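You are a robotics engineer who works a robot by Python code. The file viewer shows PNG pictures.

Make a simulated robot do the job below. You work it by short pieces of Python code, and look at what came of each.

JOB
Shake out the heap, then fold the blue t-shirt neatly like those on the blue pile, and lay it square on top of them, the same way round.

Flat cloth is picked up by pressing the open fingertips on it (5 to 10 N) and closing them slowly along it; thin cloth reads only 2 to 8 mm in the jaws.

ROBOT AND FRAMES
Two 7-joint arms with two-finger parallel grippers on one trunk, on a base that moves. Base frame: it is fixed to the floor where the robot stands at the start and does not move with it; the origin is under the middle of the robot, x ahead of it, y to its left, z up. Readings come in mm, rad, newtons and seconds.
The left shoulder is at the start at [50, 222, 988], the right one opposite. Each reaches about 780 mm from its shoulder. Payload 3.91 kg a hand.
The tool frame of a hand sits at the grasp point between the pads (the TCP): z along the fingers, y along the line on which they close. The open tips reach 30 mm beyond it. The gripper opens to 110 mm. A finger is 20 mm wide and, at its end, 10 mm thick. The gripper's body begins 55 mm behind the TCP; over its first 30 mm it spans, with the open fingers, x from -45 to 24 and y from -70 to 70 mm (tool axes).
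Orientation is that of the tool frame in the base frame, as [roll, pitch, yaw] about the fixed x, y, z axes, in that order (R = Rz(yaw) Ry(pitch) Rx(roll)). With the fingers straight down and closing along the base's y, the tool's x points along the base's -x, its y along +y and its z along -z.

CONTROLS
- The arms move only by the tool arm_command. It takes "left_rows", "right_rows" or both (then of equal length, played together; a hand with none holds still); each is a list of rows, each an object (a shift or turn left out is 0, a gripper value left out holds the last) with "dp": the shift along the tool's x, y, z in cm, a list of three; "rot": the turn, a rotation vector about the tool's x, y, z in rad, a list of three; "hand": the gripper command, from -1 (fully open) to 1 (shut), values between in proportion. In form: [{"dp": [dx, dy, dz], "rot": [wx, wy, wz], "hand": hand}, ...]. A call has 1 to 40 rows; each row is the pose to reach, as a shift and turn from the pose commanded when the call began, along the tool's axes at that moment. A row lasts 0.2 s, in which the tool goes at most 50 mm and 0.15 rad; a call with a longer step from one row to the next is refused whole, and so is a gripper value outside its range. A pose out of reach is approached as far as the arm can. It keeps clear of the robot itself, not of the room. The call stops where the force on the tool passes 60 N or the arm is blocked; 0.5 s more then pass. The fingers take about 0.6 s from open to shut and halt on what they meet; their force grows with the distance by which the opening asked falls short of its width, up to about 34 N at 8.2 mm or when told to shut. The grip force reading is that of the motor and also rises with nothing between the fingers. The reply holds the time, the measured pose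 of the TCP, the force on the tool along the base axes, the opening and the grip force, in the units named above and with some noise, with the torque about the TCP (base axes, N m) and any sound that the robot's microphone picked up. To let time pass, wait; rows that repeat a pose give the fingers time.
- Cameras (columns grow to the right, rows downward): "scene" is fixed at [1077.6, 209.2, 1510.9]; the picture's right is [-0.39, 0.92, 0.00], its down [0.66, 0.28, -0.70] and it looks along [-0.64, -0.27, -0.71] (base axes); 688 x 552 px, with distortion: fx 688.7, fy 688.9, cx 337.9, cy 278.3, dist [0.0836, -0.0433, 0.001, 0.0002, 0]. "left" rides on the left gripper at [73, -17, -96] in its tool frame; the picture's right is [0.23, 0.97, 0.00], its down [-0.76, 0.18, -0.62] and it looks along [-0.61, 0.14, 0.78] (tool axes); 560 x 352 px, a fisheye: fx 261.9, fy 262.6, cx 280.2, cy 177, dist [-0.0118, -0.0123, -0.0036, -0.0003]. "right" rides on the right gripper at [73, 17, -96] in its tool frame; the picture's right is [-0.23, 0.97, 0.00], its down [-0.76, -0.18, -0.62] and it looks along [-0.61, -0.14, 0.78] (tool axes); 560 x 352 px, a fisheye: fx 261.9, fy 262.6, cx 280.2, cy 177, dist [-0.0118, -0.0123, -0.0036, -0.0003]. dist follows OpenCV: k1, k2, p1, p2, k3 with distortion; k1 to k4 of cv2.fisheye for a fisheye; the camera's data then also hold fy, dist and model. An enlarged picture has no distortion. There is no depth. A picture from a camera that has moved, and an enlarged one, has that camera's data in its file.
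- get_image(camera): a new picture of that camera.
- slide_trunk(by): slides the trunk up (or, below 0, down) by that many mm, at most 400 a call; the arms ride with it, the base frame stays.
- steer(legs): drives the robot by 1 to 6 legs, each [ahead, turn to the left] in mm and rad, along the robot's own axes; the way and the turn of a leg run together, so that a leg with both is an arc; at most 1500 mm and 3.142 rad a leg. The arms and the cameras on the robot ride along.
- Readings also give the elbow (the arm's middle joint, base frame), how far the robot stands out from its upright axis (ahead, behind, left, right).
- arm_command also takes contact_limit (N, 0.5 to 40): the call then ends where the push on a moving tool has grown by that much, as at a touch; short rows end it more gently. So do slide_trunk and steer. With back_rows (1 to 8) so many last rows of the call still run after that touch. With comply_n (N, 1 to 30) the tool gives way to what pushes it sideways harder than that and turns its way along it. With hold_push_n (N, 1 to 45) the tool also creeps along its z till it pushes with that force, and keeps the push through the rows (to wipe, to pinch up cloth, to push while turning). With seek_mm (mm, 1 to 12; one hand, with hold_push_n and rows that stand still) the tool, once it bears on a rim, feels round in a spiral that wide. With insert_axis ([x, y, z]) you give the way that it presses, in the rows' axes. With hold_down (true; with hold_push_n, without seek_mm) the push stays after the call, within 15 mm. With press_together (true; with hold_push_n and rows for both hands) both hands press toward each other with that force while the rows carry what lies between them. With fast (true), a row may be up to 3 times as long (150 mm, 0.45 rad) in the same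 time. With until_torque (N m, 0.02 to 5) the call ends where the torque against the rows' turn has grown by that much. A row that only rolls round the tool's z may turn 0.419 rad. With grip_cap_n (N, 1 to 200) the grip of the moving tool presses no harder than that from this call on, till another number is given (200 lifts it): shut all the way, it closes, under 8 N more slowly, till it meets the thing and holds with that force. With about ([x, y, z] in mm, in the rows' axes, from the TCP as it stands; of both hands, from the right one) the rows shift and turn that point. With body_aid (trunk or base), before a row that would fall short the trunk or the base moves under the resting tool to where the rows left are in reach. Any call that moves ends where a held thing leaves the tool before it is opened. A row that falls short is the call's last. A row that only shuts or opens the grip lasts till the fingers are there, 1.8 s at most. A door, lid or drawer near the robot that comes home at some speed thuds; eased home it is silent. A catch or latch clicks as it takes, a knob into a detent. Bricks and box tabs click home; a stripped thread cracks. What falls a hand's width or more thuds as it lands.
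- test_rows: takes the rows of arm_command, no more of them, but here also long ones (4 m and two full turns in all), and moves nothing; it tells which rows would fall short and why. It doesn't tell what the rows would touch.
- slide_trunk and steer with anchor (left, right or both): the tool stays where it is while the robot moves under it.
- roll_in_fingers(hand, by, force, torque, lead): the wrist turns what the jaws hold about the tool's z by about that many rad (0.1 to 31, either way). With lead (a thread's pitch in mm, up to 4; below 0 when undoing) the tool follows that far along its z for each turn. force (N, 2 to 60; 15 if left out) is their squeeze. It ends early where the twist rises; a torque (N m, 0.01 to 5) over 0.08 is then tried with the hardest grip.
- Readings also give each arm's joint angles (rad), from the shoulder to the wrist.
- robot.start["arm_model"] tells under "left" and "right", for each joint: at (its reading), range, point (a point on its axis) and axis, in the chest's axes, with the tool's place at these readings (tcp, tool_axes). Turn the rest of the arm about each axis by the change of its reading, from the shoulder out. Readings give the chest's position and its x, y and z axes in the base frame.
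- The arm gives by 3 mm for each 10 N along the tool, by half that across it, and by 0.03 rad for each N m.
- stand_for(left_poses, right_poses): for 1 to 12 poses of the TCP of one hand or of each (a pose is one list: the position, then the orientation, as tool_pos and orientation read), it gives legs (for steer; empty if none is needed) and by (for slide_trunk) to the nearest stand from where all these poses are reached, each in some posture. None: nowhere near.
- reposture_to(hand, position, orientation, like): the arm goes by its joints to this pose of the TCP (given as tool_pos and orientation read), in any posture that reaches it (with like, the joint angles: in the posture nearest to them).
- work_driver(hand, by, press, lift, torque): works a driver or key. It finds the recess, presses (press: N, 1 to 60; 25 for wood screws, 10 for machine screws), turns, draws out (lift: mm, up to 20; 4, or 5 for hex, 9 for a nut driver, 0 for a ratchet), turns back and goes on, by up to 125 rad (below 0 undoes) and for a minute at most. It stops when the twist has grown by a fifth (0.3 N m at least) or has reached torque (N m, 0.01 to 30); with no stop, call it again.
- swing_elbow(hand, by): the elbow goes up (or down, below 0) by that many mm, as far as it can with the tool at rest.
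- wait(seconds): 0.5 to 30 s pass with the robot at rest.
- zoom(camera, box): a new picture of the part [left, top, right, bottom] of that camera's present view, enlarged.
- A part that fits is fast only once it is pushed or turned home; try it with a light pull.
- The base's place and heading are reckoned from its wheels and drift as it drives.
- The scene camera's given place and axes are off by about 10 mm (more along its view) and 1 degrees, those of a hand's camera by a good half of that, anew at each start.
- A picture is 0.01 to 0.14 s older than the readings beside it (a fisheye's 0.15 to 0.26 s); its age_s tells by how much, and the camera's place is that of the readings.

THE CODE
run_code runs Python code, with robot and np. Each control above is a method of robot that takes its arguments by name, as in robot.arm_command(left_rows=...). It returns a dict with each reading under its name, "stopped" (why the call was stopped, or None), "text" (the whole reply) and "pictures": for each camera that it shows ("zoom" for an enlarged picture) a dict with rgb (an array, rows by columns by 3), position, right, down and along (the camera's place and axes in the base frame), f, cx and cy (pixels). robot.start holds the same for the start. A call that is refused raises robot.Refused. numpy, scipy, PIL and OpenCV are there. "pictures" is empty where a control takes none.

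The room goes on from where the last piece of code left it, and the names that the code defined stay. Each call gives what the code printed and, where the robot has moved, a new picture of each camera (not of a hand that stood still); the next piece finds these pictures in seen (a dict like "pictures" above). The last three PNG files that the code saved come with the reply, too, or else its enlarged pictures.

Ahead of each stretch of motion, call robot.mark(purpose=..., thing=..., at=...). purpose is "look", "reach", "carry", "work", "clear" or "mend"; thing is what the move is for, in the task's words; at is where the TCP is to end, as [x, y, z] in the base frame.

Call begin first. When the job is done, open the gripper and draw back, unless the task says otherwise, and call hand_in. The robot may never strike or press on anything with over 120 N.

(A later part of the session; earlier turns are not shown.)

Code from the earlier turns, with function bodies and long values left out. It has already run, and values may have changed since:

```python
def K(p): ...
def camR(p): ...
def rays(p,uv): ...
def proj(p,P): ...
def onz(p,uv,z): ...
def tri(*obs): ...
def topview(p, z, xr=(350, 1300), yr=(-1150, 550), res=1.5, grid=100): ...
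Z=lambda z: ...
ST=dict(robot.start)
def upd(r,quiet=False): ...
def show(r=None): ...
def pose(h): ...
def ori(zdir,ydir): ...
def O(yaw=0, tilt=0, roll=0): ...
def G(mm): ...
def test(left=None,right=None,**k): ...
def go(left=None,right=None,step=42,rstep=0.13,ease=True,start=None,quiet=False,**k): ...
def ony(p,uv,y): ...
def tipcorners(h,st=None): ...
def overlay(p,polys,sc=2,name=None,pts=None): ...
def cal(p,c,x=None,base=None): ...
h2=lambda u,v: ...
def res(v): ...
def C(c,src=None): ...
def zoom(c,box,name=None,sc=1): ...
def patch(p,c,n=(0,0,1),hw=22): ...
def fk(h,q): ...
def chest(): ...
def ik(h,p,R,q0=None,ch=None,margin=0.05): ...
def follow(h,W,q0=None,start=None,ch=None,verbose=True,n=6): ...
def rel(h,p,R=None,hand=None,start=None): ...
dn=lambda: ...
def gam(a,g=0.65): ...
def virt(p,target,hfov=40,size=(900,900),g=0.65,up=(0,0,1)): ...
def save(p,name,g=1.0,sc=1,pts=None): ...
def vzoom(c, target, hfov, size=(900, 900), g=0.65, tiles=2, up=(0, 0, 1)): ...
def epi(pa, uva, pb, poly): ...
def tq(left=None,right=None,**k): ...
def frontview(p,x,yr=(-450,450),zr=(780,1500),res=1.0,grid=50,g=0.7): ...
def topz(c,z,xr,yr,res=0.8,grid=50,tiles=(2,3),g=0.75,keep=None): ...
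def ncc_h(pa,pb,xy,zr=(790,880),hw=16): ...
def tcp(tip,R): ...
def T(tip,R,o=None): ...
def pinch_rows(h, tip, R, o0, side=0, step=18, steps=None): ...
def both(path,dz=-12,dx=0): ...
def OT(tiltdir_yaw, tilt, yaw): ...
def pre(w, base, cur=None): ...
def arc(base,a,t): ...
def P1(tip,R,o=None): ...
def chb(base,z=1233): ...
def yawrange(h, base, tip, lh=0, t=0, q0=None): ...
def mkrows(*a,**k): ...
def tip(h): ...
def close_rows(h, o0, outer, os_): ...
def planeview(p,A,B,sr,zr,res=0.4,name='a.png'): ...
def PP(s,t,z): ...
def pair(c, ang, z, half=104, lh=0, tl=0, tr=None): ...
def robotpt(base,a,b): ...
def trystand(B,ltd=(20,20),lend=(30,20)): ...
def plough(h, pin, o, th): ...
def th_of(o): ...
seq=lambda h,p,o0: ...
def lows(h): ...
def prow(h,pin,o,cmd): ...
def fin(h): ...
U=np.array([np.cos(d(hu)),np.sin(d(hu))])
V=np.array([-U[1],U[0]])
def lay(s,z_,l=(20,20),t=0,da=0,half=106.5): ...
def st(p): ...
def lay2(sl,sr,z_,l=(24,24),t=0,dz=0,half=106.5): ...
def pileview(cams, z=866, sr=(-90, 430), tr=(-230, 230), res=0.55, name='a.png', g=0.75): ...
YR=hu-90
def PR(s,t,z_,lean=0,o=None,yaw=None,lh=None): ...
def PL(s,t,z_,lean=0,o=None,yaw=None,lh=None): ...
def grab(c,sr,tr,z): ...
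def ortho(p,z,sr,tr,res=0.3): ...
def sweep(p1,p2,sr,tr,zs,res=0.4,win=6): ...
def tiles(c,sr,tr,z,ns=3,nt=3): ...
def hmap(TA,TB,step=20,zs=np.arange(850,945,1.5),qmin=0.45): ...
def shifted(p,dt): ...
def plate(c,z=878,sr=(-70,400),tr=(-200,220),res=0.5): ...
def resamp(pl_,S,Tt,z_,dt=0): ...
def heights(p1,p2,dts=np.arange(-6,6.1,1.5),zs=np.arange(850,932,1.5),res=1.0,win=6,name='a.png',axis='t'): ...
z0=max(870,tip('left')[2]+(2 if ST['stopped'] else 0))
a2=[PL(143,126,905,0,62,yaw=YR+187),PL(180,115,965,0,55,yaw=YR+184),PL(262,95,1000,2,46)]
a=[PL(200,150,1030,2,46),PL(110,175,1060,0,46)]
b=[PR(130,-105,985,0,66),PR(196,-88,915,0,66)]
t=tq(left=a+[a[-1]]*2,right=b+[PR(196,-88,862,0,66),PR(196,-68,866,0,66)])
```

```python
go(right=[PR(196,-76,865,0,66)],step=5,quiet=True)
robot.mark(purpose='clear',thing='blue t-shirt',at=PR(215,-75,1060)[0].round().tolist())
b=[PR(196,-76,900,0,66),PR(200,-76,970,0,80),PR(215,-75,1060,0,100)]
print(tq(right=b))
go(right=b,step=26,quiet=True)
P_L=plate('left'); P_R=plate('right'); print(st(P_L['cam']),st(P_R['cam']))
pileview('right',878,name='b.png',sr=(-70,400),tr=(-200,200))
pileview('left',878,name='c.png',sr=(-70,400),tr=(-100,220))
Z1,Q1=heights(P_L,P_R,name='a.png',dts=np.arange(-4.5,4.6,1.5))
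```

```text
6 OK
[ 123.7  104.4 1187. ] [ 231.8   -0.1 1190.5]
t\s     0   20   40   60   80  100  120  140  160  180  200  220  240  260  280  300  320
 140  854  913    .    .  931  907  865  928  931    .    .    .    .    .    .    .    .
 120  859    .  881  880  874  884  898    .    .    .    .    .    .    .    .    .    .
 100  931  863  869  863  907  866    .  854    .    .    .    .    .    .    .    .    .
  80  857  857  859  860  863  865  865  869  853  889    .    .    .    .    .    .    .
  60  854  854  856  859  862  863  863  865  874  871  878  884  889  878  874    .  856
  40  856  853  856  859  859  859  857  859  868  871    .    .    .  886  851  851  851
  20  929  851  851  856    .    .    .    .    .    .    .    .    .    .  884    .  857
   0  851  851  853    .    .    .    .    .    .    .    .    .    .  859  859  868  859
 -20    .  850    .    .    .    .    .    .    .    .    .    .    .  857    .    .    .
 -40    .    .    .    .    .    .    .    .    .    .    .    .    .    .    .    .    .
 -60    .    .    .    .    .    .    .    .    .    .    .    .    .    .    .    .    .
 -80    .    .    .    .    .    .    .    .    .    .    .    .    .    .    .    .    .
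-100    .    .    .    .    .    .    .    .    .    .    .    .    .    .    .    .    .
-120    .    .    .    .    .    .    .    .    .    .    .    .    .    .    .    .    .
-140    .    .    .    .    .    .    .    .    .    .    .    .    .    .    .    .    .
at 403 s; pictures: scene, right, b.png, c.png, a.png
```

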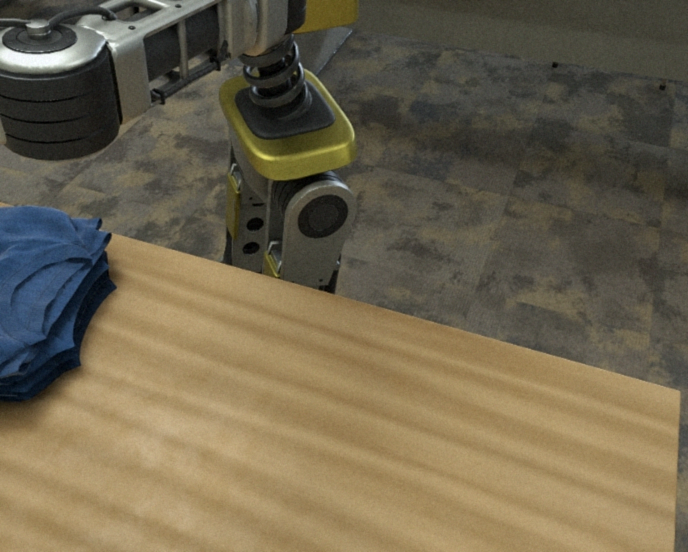

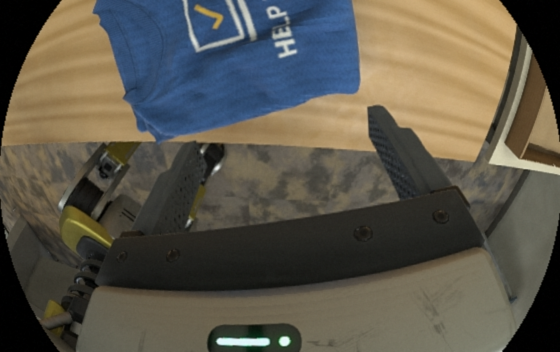

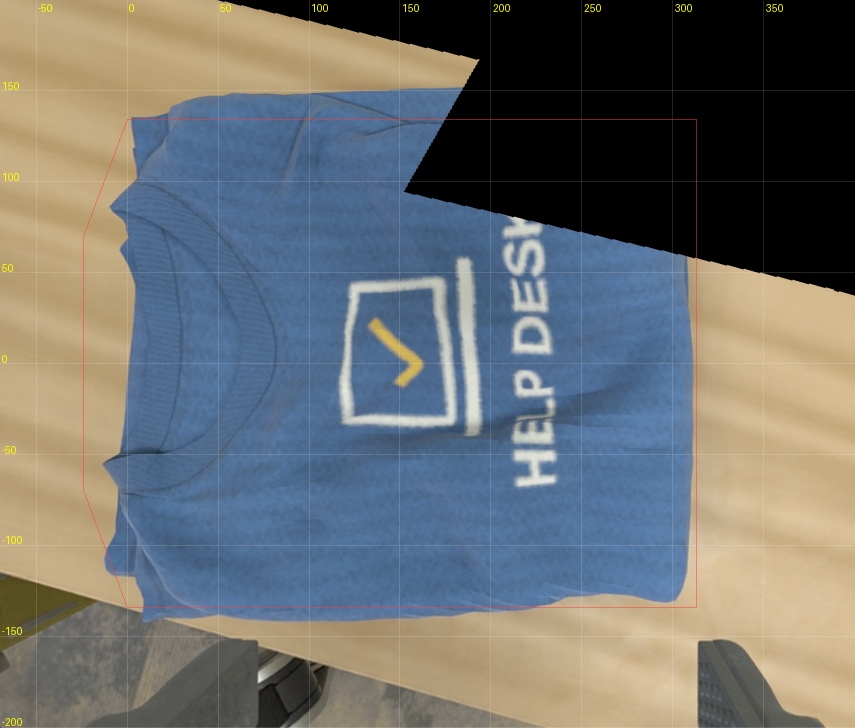

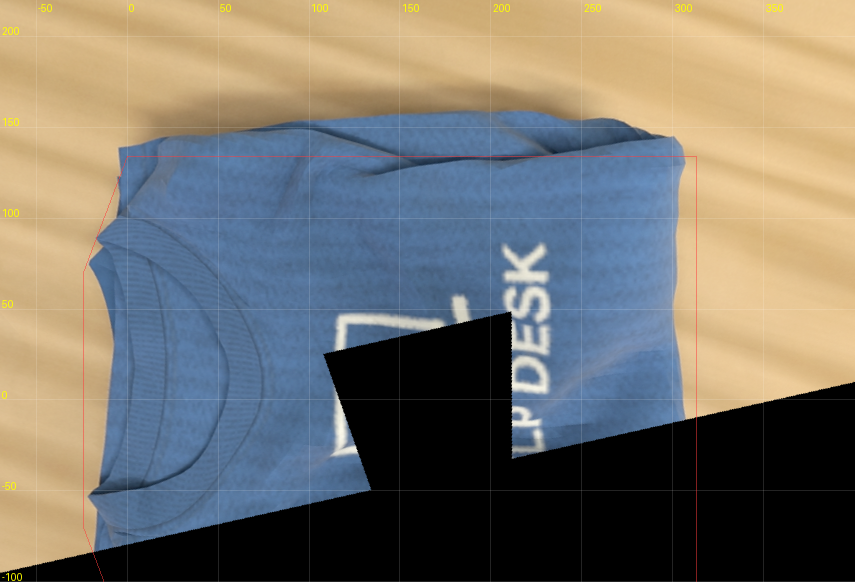

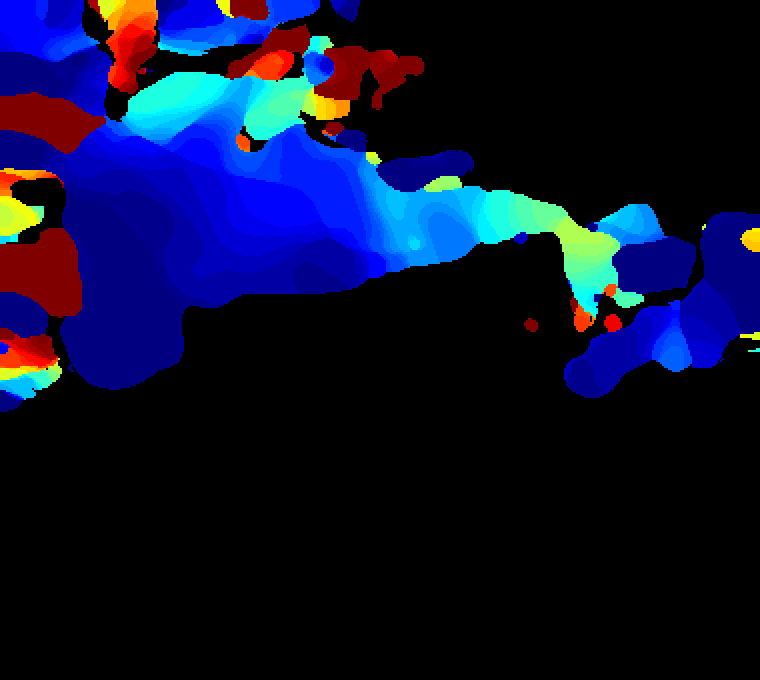

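```python
a=[PL(20,150,1090,0,105)]; b=[PR(110,-105,1090,0,105)]
t=tq(left=a,right=b); print(t)
if 'OK' in t:
    robot.mark(purpose='clear',thing='blue t-shirt',at=b[0][0].round().tolist())
    go(left=a,right=b,step=36)
    P_R2=plate('right'); Z3,Q3=heights(P_R,P_R2,name='a.png',dts=[-1.5,0,1.5])
    vr=vzoom('right',PP(150,0,875),75,size=(1000,850),up=(-U[0],-U[1],0)); save(vr,'b.png',1.0,1)
    zs=zoom('scene',[0,170,150,420]); save(zs,'c.png',0.6,1)
```

```text
4 OK
t 404.7 stopped: None
  left [774.2, -365.9, 1120.6] [3.14, 0.003, -2.859] F [-2.0, 1.1, 1.4] open 105.1 g 0.0 q [1.768, 1.08, -1.576, 1.724, -1.456, 1.724, -1.393] el [724.0, -86.0, 1265.0]
  right [555.0, -523.1, 1119.4] [3.136, -0.002, 0.283] F [-0.9, -0.8, 1.9] open 103.2 g 0.2 q [1.648, 0.08, -1.414, 1.504, -1.51, 1.738, 0.337] el [312.0, -671.0, 1260.0]
  base [237.7, -264.9, -0.816] chest [238.3, -263.5, 1234.0]
   left joints allow a turn about the tool's z of [1.571, -4.363]
   right joints allow a turn about the tool's z of [2.618, -3.316]
t\s     0   20   40   60   80  100  120  140  160  180  200  220  240  260  280  300  320
 140    .    .    .    .    .    .    .    .    .    .    .    .    .    .    .    .    .
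 120    .    .    .    .    .    .    .    .    .    .    .    .    .    .    .    .    .
 100    .    .    .    .    .    .    .    .    .    .    .    .    .    .    .    .    .
  80  859  859    .    .    .    .    .    .    .    .    .    .    .    .    .    .    .
  60  857  857  859  862  863  862  851    .    .    .    .    .    .    .    .    .    .
  40  859  857  859  860  860  859  859  862  875  877    .    .    .    .    .    .    .
  20  854  856  854  857  857  859  863  872  875  874  871  872  872  862  859  863    .
   0  854  854  854  859  859  863  871  871  866  865  860  868  863  857  859  868  860
 -20  854  854  856  860  862  872  871  860  857  857  856  856  857  875  878  874    .
 -40  854  854  862  865  871  865  860  853  851  854  875  875  877  875  878  871  926
 -60  866  862  868  868  872  865  874  874  872  878  881  880  874  869  875  872  860
 -80  874  869  871  874  874  874  878  872  866  874  880  875  866  868  877  874  931
-100    .  881  874  874  875  880  877  869  865  871  878  874  866  866  875  875  866
-120  862    .  887  886  886  886  881  877  871  872  877  877  875  871  875  875  868
-140  856    .    .  874  878  878  878  875  872  872  874  899  905  907  914  863  856
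at 405 s; pictures: scene, right, left, a.png, b.png, c.png
```

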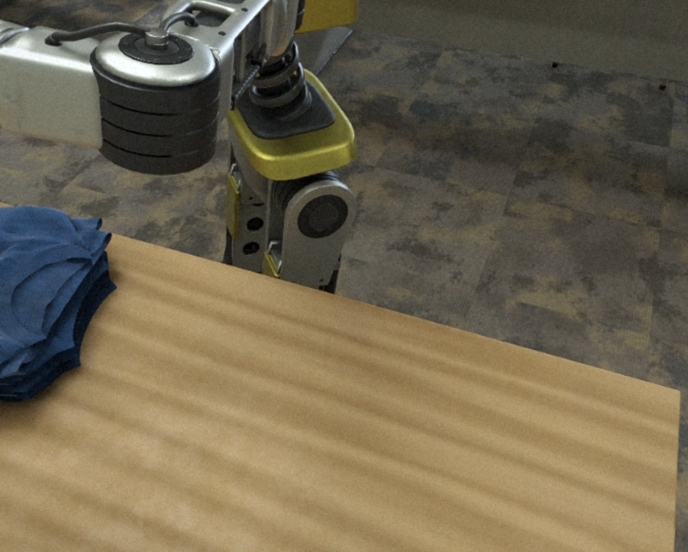

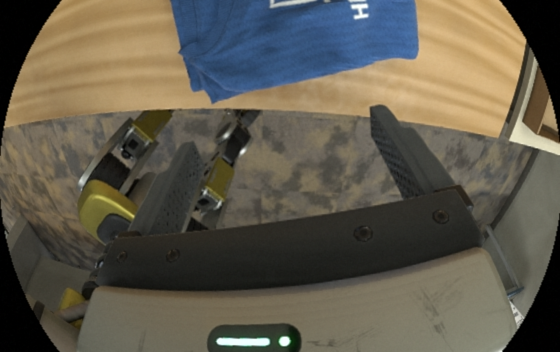

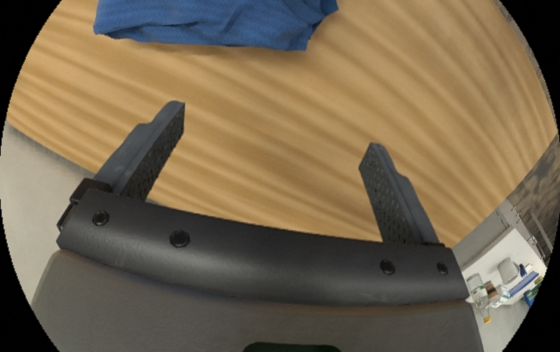

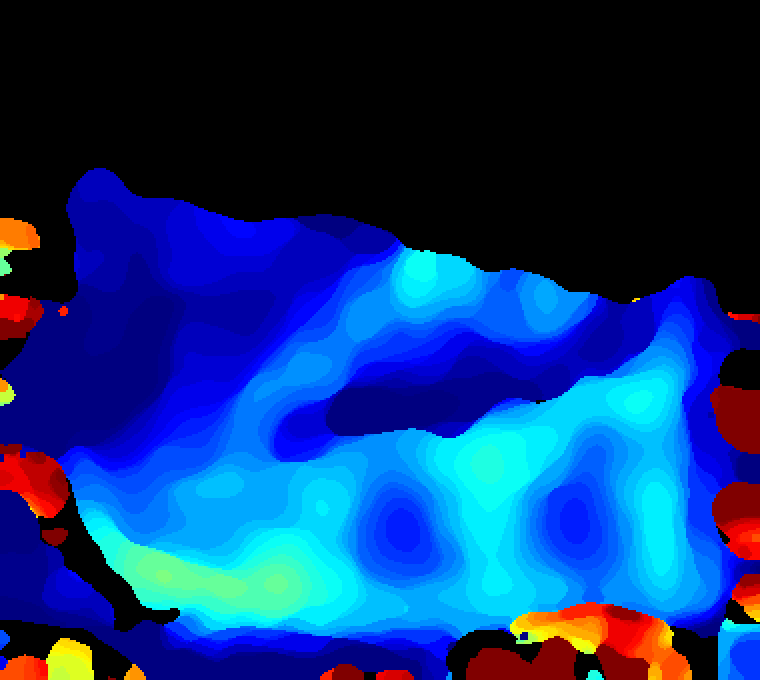

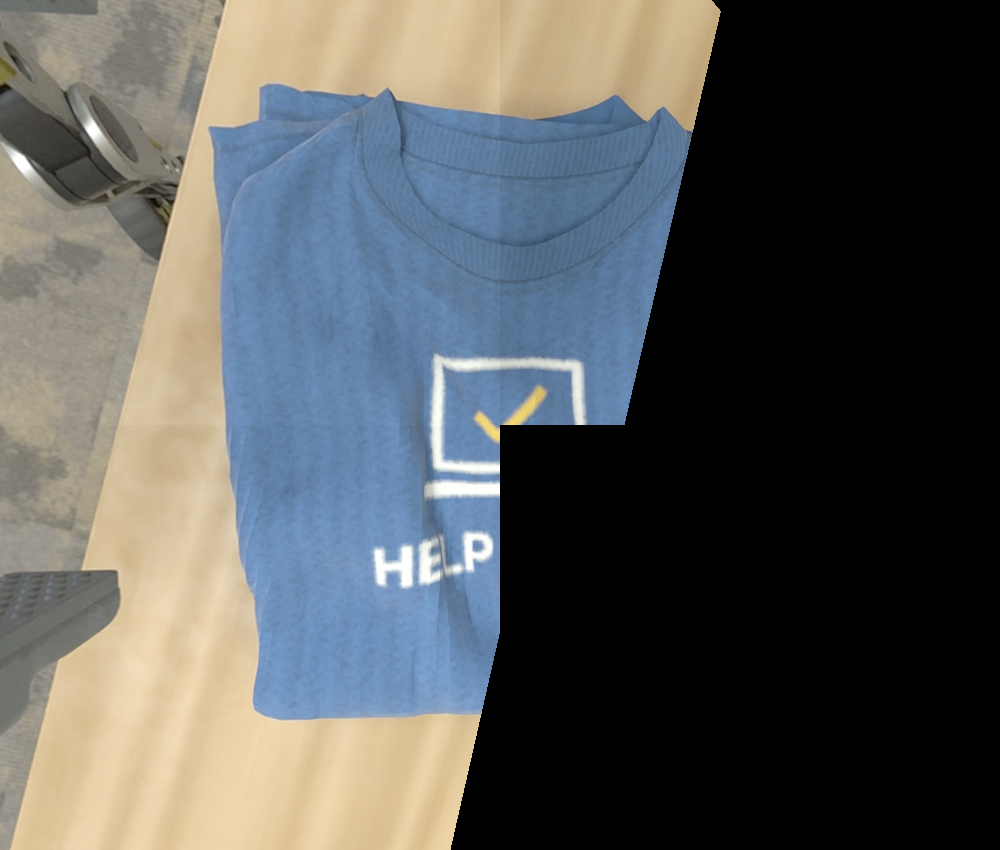

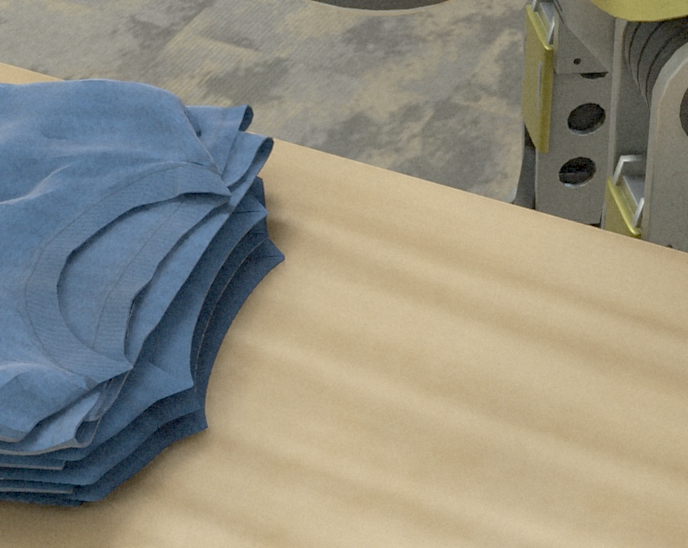

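Request:
hand_in()

```text
Handed in.
```

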